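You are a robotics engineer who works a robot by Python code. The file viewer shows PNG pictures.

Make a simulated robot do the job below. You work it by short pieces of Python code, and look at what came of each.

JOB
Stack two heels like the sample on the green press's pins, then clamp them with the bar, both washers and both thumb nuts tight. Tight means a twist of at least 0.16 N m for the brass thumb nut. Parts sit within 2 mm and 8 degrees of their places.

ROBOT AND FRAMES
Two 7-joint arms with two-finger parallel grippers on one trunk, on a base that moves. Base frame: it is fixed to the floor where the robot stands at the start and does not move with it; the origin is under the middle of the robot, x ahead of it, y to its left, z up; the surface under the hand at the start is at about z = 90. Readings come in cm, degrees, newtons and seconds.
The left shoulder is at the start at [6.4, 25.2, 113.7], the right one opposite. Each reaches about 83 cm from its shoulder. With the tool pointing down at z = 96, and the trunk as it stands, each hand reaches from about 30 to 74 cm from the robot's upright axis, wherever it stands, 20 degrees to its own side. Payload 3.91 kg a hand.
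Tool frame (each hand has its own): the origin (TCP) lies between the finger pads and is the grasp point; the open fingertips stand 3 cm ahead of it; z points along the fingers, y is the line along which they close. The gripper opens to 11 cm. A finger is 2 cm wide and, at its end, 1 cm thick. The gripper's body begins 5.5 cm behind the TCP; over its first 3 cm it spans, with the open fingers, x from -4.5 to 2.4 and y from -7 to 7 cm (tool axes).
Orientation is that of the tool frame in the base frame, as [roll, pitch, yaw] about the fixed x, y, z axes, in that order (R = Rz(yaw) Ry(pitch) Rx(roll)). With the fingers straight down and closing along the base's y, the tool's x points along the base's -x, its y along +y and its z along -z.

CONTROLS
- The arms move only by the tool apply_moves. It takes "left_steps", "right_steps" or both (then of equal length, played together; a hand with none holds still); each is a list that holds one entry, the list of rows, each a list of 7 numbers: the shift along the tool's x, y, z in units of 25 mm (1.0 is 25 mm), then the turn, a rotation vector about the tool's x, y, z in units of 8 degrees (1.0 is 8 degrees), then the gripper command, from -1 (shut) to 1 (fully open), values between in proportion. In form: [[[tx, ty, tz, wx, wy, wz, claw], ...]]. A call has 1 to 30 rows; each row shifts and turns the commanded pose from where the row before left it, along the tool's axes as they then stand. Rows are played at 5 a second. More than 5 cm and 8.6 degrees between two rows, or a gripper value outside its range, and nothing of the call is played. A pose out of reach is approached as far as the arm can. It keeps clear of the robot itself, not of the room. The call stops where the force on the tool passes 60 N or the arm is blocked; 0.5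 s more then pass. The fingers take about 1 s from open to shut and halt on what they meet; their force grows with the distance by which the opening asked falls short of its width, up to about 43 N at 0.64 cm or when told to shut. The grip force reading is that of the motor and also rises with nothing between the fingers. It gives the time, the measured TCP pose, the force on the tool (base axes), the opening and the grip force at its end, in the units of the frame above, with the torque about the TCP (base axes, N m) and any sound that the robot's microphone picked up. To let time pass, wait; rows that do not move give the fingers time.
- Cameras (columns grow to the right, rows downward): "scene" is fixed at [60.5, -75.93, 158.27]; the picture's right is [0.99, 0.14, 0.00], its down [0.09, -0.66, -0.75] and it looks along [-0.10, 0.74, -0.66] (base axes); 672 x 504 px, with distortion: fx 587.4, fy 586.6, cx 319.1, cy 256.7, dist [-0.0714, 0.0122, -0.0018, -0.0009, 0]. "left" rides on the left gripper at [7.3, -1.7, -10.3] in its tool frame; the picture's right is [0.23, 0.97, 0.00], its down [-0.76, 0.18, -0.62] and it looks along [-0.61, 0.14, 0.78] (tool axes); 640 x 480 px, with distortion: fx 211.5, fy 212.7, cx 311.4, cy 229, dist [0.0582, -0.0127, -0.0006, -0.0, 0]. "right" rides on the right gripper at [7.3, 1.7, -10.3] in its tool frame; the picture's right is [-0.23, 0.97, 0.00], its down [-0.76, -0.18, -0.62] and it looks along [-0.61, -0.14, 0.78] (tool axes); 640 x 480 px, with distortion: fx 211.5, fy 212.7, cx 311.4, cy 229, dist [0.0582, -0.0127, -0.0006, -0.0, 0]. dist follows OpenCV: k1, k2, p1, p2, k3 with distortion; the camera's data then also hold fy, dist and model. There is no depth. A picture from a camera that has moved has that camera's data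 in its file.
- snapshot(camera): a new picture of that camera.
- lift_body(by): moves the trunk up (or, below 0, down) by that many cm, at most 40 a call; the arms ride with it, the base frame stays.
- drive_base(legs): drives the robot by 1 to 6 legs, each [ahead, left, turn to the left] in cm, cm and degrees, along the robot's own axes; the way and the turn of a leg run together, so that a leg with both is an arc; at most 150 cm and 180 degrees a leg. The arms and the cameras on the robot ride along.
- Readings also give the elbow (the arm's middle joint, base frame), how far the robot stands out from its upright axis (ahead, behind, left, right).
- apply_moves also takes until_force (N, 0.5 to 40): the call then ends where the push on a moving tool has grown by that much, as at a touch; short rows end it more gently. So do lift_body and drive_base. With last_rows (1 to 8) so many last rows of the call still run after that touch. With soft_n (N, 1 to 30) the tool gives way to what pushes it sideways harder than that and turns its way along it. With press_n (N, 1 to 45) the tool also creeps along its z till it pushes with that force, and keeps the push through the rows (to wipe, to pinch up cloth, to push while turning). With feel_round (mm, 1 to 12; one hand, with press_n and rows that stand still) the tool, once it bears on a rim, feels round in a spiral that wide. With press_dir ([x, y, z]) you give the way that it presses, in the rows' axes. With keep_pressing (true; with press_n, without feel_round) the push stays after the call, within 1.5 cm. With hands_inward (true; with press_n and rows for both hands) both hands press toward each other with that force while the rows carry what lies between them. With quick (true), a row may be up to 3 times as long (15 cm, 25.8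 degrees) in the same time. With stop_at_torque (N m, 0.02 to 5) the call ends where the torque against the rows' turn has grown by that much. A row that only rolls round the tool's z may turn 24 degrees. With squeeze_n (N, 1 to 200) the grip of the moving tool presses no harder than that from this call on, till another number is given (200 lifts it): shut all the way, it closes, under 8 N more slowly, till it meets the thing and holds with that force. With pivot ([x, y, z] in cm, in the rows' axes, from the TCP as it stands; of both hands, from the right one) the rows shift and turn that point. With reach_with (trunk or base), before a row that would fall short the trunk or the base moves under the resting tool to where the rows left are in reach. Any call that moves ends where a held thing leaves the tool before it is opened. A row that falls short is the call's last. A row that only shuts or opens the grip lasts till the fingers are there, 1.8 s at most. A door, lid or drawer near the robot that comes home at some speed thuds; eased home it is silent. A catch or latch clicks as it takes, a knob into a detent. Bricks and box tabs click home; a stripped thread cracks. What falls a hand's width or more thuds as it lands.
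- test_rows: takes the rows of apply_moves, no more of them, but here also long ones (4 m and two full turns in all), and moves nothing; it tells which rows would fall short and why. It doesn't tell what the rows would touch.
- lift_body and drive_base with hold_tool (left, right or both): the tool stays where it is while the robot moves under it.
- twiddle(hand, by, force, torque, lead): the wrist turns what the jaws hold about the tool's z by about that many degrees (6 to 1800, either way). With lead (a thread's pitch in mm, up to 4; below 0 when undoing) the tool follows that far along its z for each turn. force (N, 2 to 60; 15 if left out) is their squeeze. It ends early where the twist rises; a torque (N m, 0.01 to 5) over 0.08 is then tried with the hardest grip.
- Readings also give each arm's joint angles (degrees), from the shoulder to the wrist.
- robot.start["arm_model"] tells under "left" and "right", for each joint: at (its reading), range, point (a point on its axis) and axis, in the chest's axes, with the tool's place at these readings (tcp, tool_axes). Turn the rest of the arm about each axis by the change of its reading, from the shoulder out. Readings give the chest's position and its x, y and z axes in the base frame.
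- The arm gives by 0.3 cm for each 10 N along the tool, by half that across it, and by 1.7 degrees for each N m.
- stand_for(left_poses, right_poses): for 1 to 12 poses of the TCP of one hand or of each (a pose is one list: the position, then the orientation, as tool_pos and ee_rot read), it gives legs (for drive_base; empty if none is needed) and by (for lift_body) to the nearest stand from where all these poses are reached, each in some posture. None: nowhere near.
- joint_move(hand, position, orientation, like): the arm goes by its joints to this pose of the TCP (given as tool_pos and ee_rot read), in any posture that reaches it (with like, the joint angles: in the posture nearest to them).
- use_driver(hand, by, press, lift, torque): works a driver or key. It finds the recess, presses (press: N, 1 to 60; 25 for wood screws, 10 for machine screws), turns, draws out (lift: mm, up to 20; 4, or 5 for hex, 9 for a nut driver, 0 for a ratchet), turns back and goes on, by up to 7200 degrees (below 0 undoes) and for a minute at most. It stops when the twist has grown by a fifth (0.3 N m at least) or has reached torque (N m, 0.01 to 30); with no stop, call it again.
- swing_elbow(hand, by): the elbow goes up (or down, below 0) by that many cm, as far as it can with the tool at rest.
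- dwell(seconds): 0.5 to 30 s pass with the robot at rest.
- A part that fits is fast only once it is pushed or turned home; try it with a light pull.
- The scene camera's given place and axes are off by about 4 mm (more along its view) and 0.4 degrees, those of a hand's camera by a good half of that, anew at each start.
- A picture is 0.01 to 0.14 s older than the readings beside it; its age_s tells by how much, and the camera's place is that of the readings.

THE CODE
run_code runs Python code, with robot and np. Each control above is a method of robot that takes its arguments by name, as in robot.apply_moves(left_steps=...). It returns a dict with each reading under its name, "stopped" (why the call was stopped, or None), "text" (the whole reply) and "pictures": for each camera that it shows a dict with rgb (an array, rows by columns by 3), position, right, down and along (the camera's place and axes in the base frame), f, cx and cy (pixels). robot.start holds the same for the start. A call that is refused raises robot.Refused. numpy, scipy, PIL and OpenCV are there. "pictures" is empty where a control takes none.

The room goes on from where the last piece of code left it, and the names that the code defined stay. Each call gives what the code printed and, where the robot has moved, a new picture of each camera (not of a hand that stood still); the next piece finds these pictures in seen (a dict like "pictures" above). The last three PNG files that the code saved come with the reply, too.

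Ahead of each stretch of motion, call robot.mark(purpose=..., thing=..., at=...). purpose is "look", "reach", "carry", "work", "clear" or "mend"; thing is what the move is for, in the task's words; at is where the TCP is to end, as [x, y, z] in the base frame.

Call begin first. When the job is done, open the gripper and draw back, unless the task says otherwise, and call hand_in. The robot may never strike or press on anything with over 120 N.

Request:
begin()

```text
The code runs in /workdir/runs/start0.
clock: 0.0
left_tool_pos: [35.87, 6.94, 119.85]
left_ee_rot: [-180.0, 0.0, -179.9]
left_contact_force: [-0.5, 0.6, -0.2]
left_ft_torque: [0.02, 0.0, -0.01]
left_opening: 11.0
left_gripper_force: 0.1
left_joint angles: [141.3, 23.5, -71.3, 107.4, 121.6, -108.3, 92.9]
left_elbow: [34.72, 36.02, 127.6]
right_tool_pos: [36.05, -23.96, 123.01]
right_ee_rot: [179.9, 0.1, -180.0]
right_contact_force: [0.0, 0.2, -0.1]
right_ft_torque: [-0.03, 0.02, 0.0]
right_opening: 10.99
right_gripper_force: 0.0
right_joint angles: [15.9, 140.0, 43.5, 111.4, -36.0, 90.2, -133.5]
right_elbow: [13.69, -45.2, 139.99]
trunk travel left (down, up): [-40.0, 11.4]
robot x, y, heading: [0.09, 0.09, -0.3]
stands out: [43.1, 29.1, 42.6, 52.9]
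chest position: [4.59, 0.04, 114.45]
chest axes: [[0.8926, 0.0, -0.4508], [0.0, 1.0, 0.0], [0.4508, 0.0, 0.8926]]
at 0 s; pictures: scene, right, left
```

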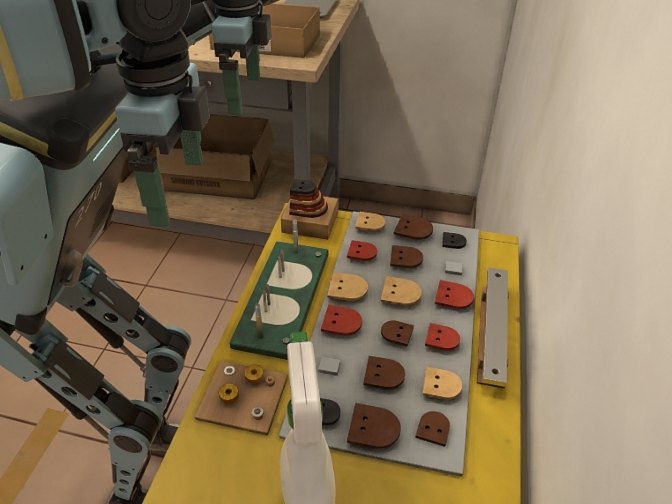

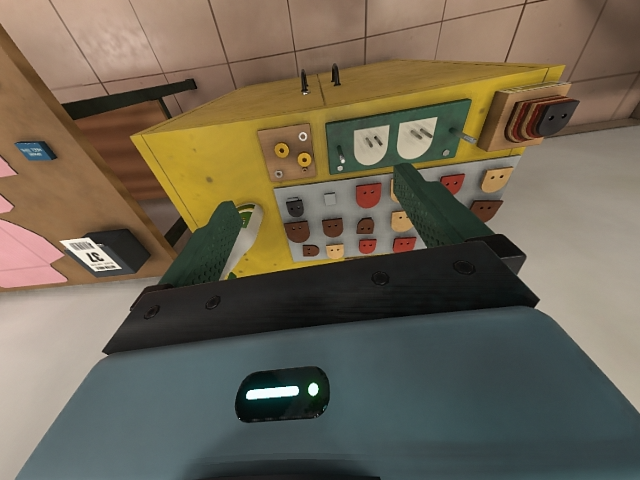

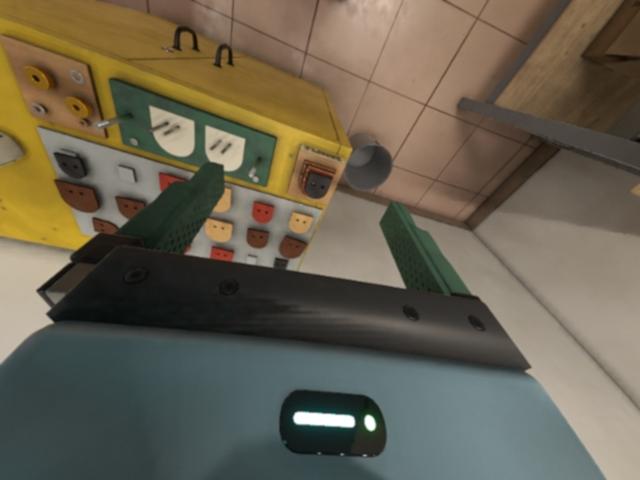

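```python
import cv2, numpy as np, os, json
from PIL import Image
print(robot.start.keys())
P=robot.start['pictures']
for k,v in P.items():
    print(k,{a:(b if a!='rgb' else b.shape) for a,b in v.items()})
print(robot.start['arm_model'])
def crop(img,x0,y0,x1,y1,s,name):
    c=img[y0:y1,x0:x1]
    c=cv2.resize(c,None,fx=s,fy=s,interpolation=cv2.INTER_CUBIC)
    Image.fromarray(c).save(name)
crop(P['scene']['rgb'],180,160,530,490,4,'a.png')
crop(P['scene']['rgb'],270,165,350,250,12,'b.png')
crop(P['right']['rgb'],240,70,600,270,4,'c.png')
```

```text
dict_keys(['stopped', 'text', 'clock', 'left_tool_pos', 'left_ee_rot', 'left_contact_force', 'left_ft_torque', 'left_opening', 'left_gripper_force', 'left_joint angles', 'left_elbow', 'right_tool_pos', 'right_ee_rot', 'right_contact_force', 'right_ft_torque', 'right_opening', 'right_gripper_force', 'right_joint angles', 'right_elbow', 'trunk travel left (down, up)', 'robot x, y, heading', 'stands out', 'chest position', 'chest axes', 'pictures', 'arm_model'])
scene {'position': array([ 60.5 , -75.93, 158.27]), 'right': array([0.9901, 0.1404, 0.    ]), 'down': array([ 0.0932, -0.6569, -0.7482]), 'along': array([-0.105 ,  0.7408, -0.6635]), 'f': 587.4, 'cx': 319.1, 'cy': 256.7, 'fy': 586.6, 'dist': array([-0.0714,  0.0122, -0.0018, -0.0009,  0.    ]), 'model': 'radial', 'age_s': 0.024, 'rgb': (504, 672, 3)}
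right {'position': array([ 28.62, -22.18, 133.39]), 'right': array([ 2.267e-01,  9.739e-01, -9.000e-04]), 'down': array([ 0.7608, -0.1766,  0.6246]), 'along': array([ 0.6081, -0.1422, -0.781 ]), 'f': 211.5, 'cx': 311.4, 'cy': 229.0, 'fy': 212.7, 'dist': array([ 0.0582, -0.0127, -0.0006, -0.    ,  0.    ]), 'model': 'radial', 'age_s': 0.055, 'rgb': (480, 640, 3)}
left {'position': array([ 28.45,   5.29, 130.18]), 'right': array([-2.289e-01,  9.734e-01, -8.000e-04]), 'down': array([0.7627, 0.1797, 0.6213]), 'along': array([ 0.6049,  0.1416, -0.7836]), 'f': 211.5, 'cx': 311.4, 'cy': 229.0, 'fy': 212.7, 'dist': array([ 0.0582, -0.0127, -0.0006, -0.    ,  0.    ]), 'model': 'radial', 'age_s': 0.046, 'rgb': (480, 640, 3)}
{'left': {'at': [141.31, 23.55, -71.26, 107.36, 121.63, -108.34, 92.93], 'range': [[-66.0, 170.0], [-23.0, 147.0], [-147.0, 147.0], [2.0, 144.0], [-164.0, 164.0], [-115.0, 115.0], [-172.0, 172.0]], 'point': [[2.0, 18.2, 0.0], [2.0, 25.2, 0.0], [7.72, 29.19, 7.14], [21.03, 35.89, 25.3], [20.84, 26.94, 30.35], [16.99, 7.14, 35.78], [19.46, 7.14, 30.87]], 'axis': [[0.0, -1.0, 0.0], [-0.7806, 0.0, 0.6251], [-0.573, -0.3995, -0.7156], [0.8194, -0.2945, -0.4918], [0.1846, 0.9478, -0.26], [-0.8918, 0.0503, -0.4497], [-0.4502, 0.0007, 0.8929]], 'slides': [False, False, False, False, False, False, False], 'tcp': [25.54, 7.13, 18.82], 'tool_axes': [[-0.8929, -0.0009, -0.4502], [-0.0005, 1.0, -0.0011], [0.4502, -0.0007, -0.8929]]}, 'right': {'at': [15.94, 140.01, 43.51, 111.4, -35.98, 90.16, -133.48], 'range': [[-66.0, 170.0], [-23.0, 147.0], [-147.0, 147.0], [2.0, 144.0], [-164.0, 164.0], [-115.0, 115.0], [-172.0, 172.0]], 'point': [[2.0, -18.2, 0.0], [2.0, -25.2, 0.0], [-0.1, -31.62, 7.35], [-3.28, -45.01, 26.39], [2.79, -39.09, 32.21], [15.6, -23.94, 38.74], [18.08,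 -23.94, 33.83]], 'axis': [[0.0, -1.0, 0.0], [-0.9615, 0.0, -0.2747], [-0.2104, -0.6427, 0.7366], [-0.79, 0.5557, 0.2591], [0.613, 0.7256, 0.3128], [-0.6476, 0.6881, -0.3272], [0.4509, 0.0, -0.8926]], 'slides': [False, False, False, False, False, False, False], 'tcp': [24.16, -23.94, 21.78], 'tool_axes': [[-0.8926, 0.0, -0.4509], [0.0, 1.0, 0.0], [0.4509, 0.0, -0.8926]]}}
at 0 s; pictures: a.png, b.png, c.png
```

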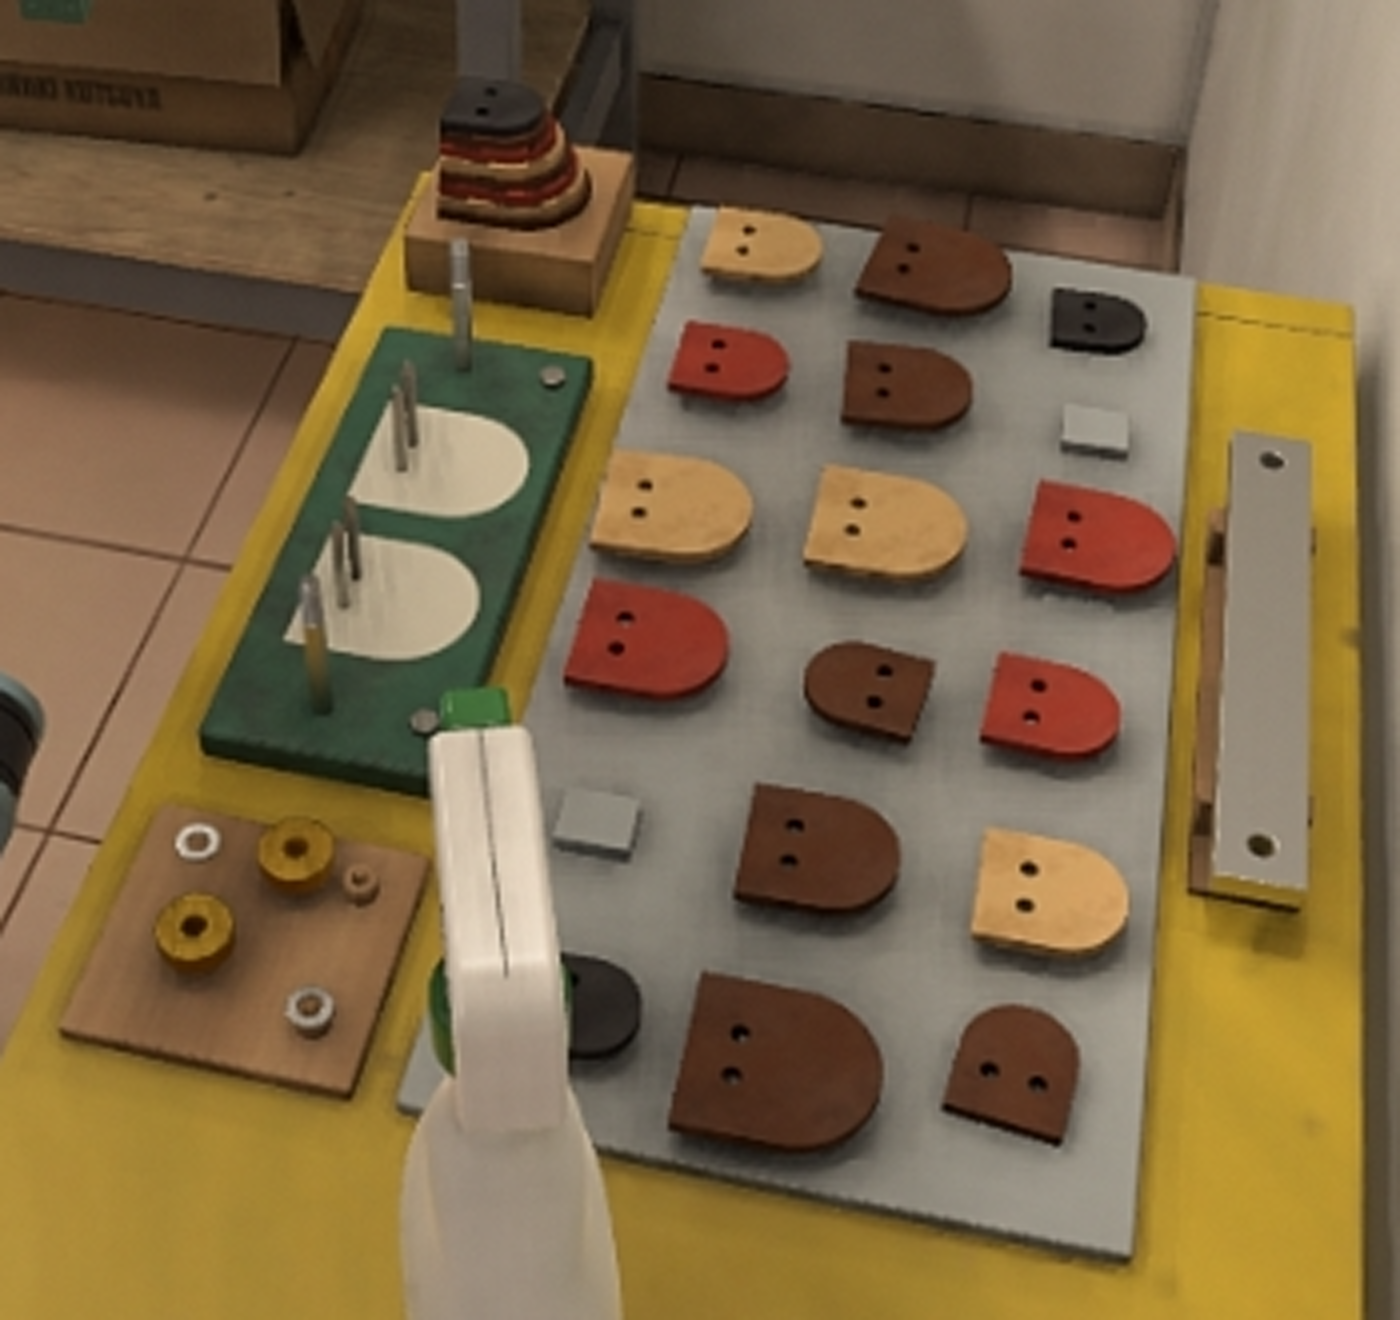

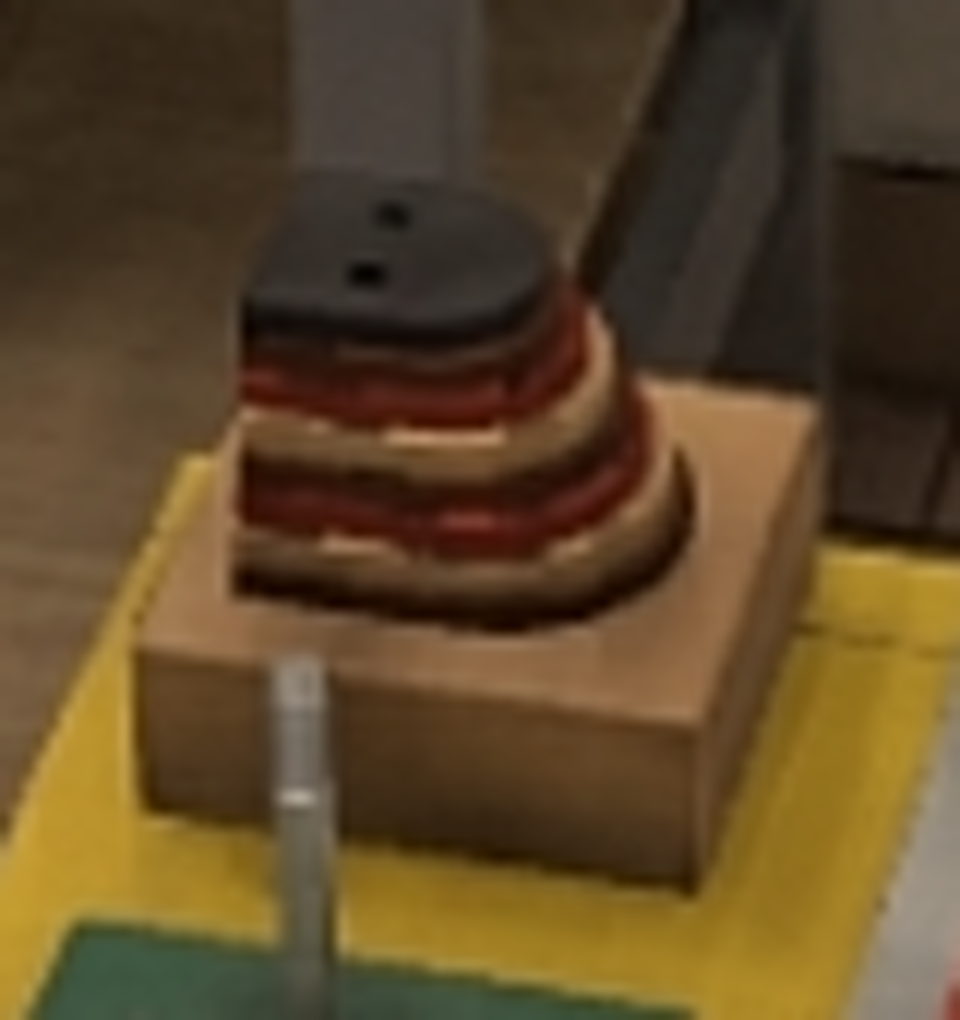

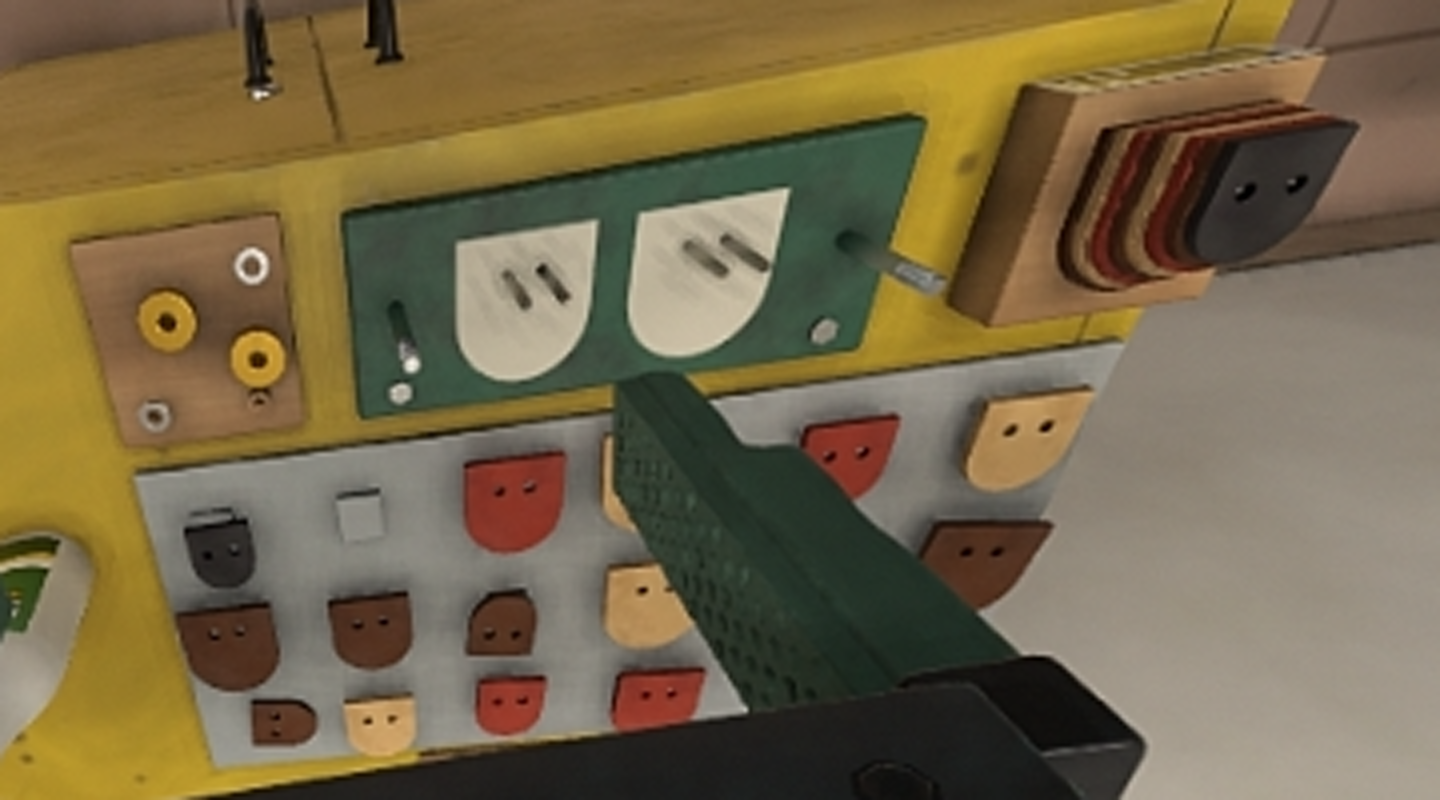

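```python
from scipy.spatial.transform import Rotation as Rot
def avg(cam,n=6):
    ims=[];p=None
    for i in range(n):
        r=robot.snapshot(camera=cam); p=r['pictures'][cam]; ims.append(p['rgb'].astype(np.float32))
    p=dict(p); p['rgb']=np.clip(np.mean(ims,0)+.5,0,255).astype(np.uint8); return p
def KD(p): return np.array([[p['f'],0,p['cx']],[0,p['fy'],p['cy']],[0,0,1.]]),np.array(p['dist'],float)
def camR(p):
    M=np.array([p['right'],p['down'],p['along']],float)
    u,s,vt=np.linalg.svd(M); return u@vt
def ray(p,uv):
    K,D=KD(p)
    uv=np.array(uv,float).reshape(-1,1,2)
    n=cv2.undistortPointsIter(uv,K,D,None,None,(3,50,1e-9)).reshape(-1,2)
    d=np.c_[n,np.ones(len(n))]@camR(p)
    return d/np.linalg.norm(d,axis=1,keepdims=True)
def onz(p,uv,z):
    d=ray(p,uv); o=np.array(p['position'],float)
    r=o+d*((z-o[2])/d[:,2])[:,None]
    return r[0] if np.ndim(uv)==1 else r
def proj(p,X):
    K,D=KD(p); X0=np.array(X,float); X=X0.reshape(-1,3)
    c=(X-np.array(p['position']))@camR(p).T
    uv,_=cv2.projectPoints(c,np.zeros(3),np.zeros(3),K,D)
    uv=uv.reshape(-1,2)
    return uv[0] if X0.ndim==1 else uv
def tri(obs):
    A=np.zeros((3,3));b=np.zeros(3)
    for p,uv in obs:
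        d=ray(p,uv)[0];M=np.eye(3)-np.outer(d,d);A+=M;b+=M@np.array(p['position'])
    X=np.linalg.solve(A,b)
    return X,[np.round(proj(p,X)-np.array(uv),1) for p,uv in obs]
def zoom(p,x0,y0,x1,y1,s,name,grid=10,gain=1.0,pts=None):
    img=p['rgb'] if isinstance(p,dict) else p
    x0,y0,x1,y1=[int(round(v)) for v in (x0,y0,x1,y1)]
    x0=max(x0,0);y0=max(y0,0)
    c=img[y0:y1,x0:x1].astype(np.float32)
    if gain!=1.0: c=255*(c/255)**(1/gain)
    c=np.clip(cv2.resize(c,None,fx=s,fy=s,interpolation=cv2.INTER_CUBIC),0,255).astype(np.uint8)
    c=np.ascontiguousarray(c)
    if grid:
        for x in range((x0//grid+1)*grid,x1,grid):
            X=int((x-x0+.5)*s); cv2.line(c,(X,0),(X,8),(0,255,255),1); cv2.putText(c,str(x),(X-14,22),0,.42,(0,255,255),1)
        for y in range((y0//grid+1)*grid,y1,grid):
            Y=int((y-y0+.5)*s); cv2.line(c,(0,Y),(8,Y),(0,255,255),1); cv2.putText(c,str(y),(10,Y+4),0,.42,(0,255,255),1)
    if pts is not None:
        for u,v in np.array(pts).reshape(-1,2):
            cv2.circle(c,(int(round((u-x0+.5)*s-.5)),int(round((v-y0+.5)*s-.5))),2,(0,255,0),-1)
    if name: Image.fromarray(c).save(name)
    return c
S0=avg('scene',8);R0=avg('right',8);L0=avg('left',8)
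zoom(S0,185,210,345,440,6,'a.png',gain=1.2)
zoom(R0,250,110,340,190,12,'b.png',gain=1.2)
zoom(L0,0,40,360,290,4,'c.png',grid=20,gain=1.2)
```

```text
at 0 s; pictures: a.png, b.png, c.png
```

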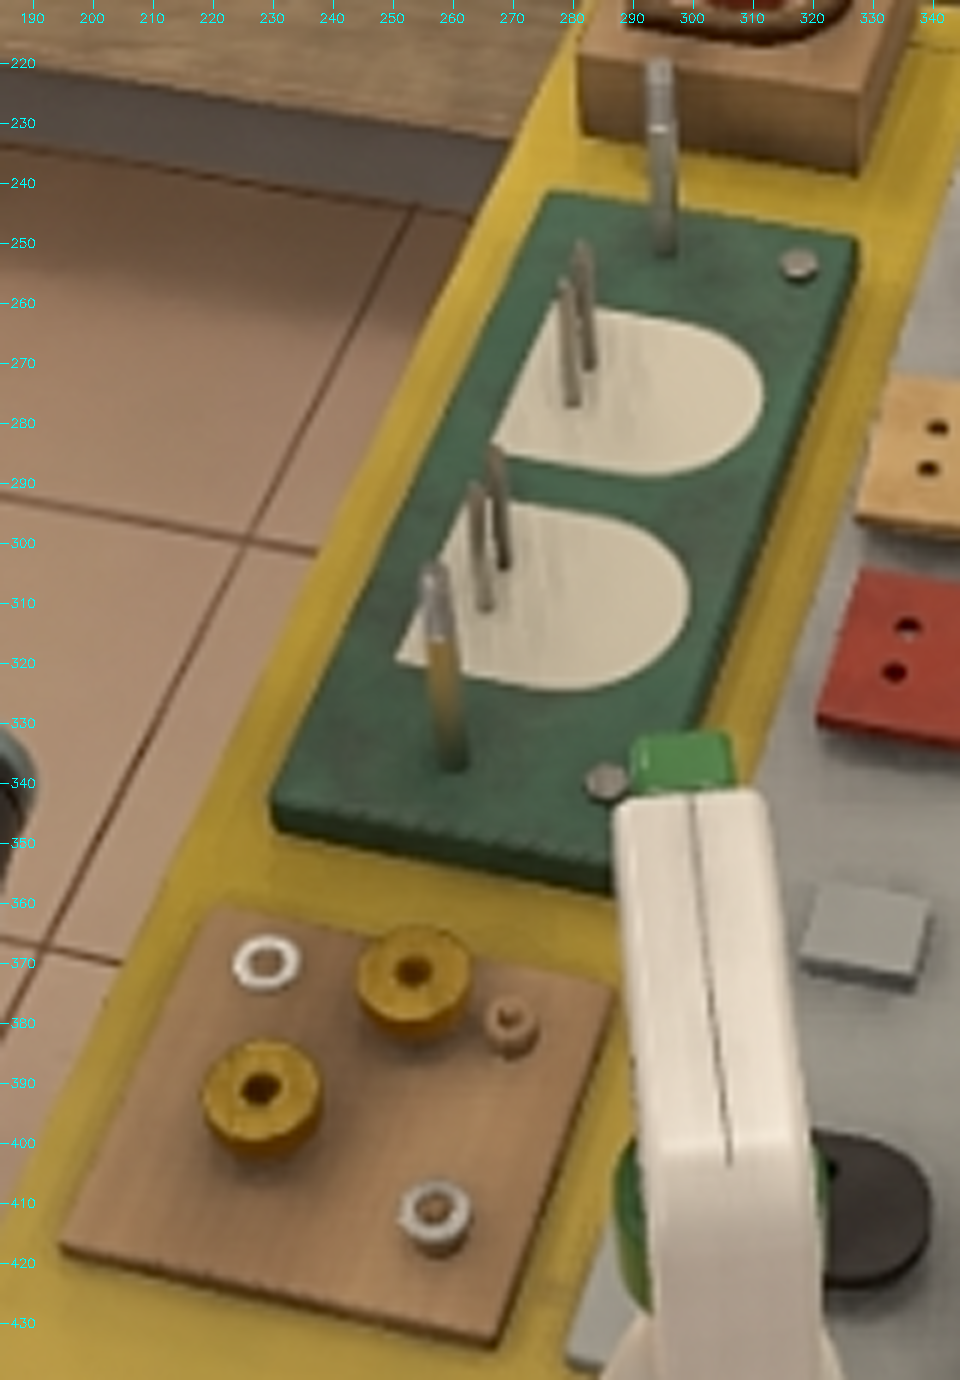

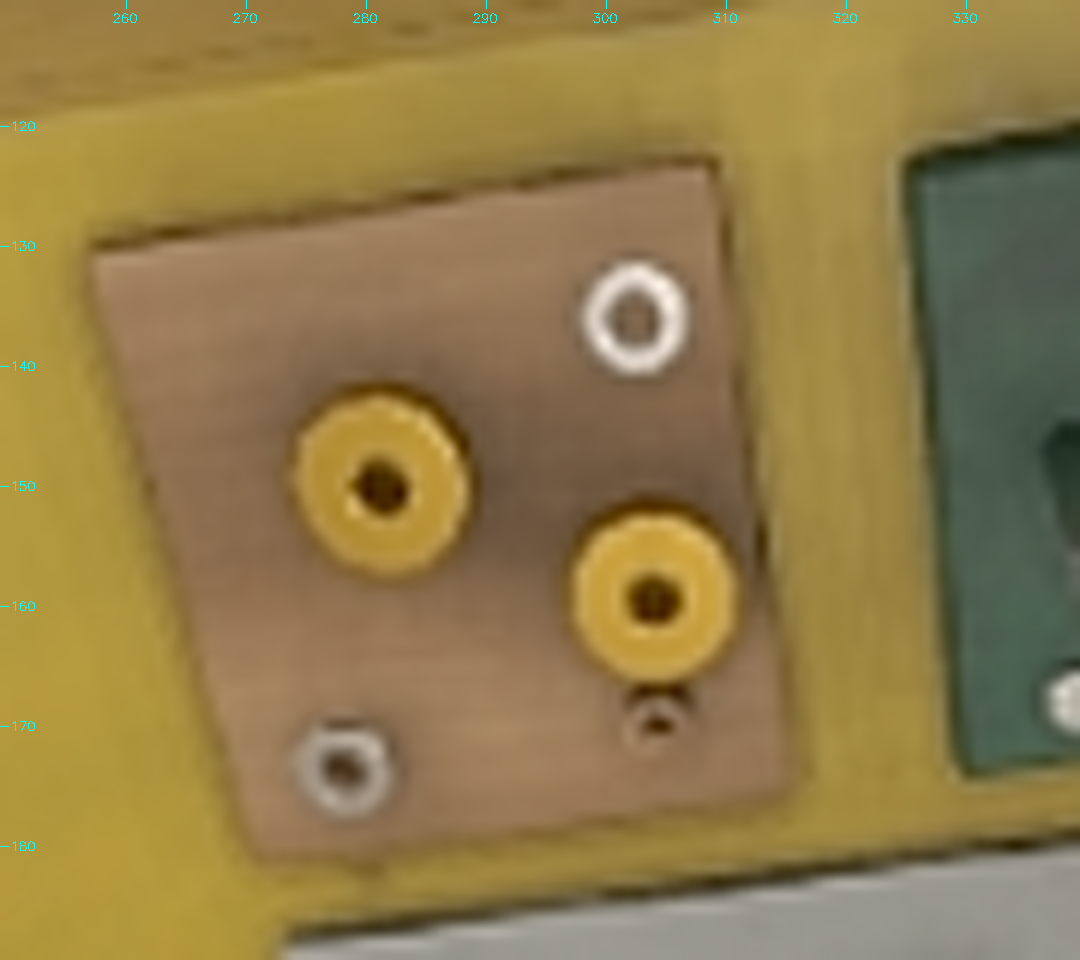

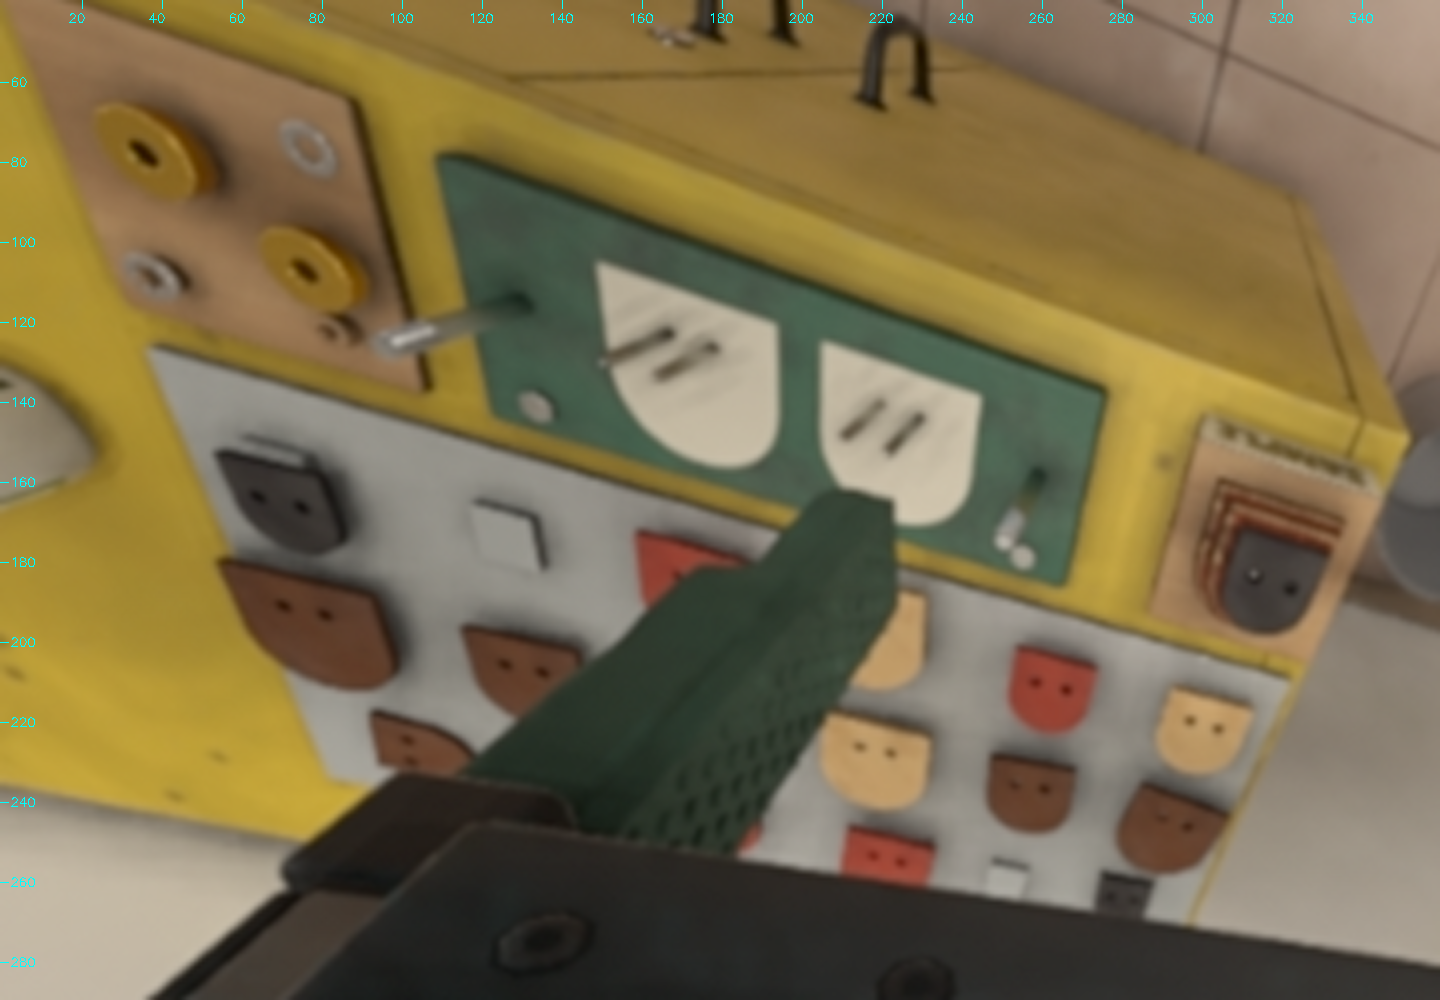

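```python
zoom(R0,320,90,490,190,8,'a.png',gain=1.2)
zoom(S0,320,205,490,350,8,'b.png',gain=1.2)
zoom(S0,300,320,520,480,6,'c.png',gain=1.2)
```

```text
at 0 s; pictures: a.png, b.png, c.png
```

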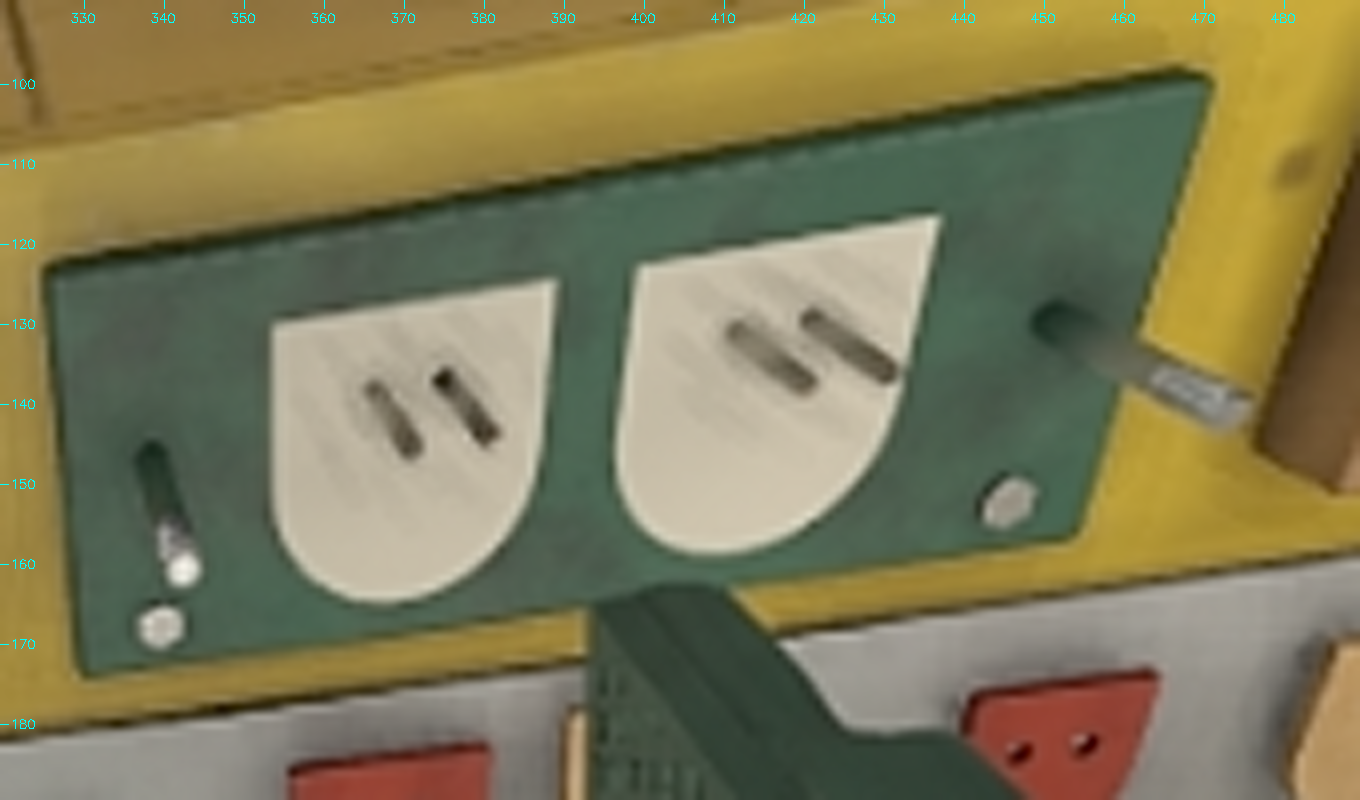

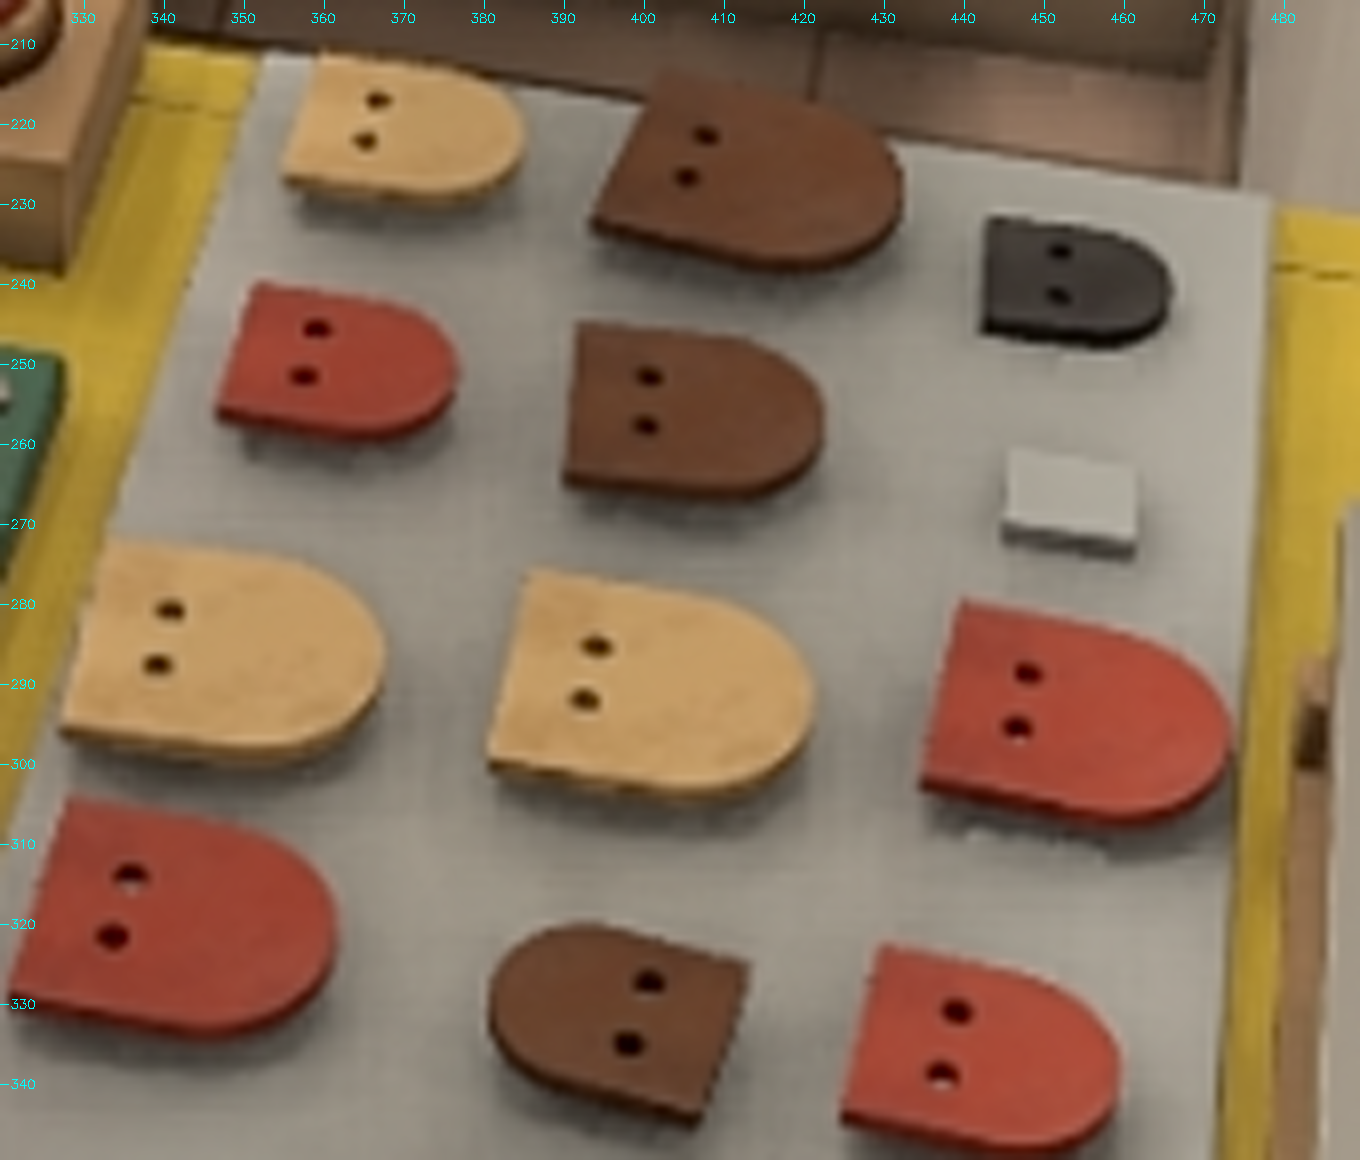

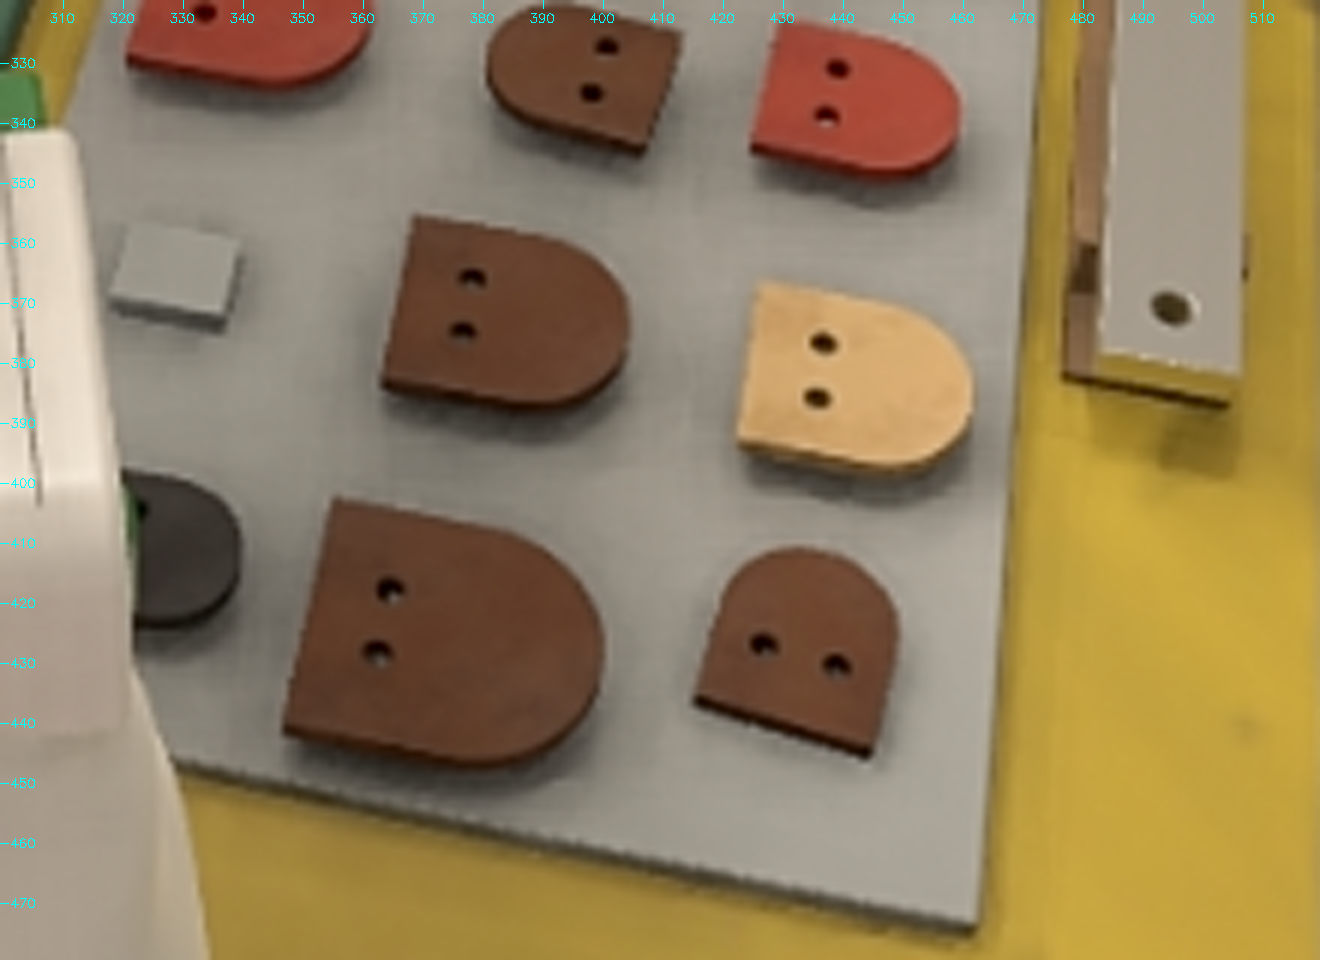

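```python
zoom(R0,275,175,425,270,9,'a.png',gain=1.3)
zoom(R0,430,70,590,230,8,'b.png',gain=1.3)
zoom(L0,195,110,355,280,7,'c.png',gain=1.3)
```

```text
at 0 s; pictures: a.png, b.png, c.png
```

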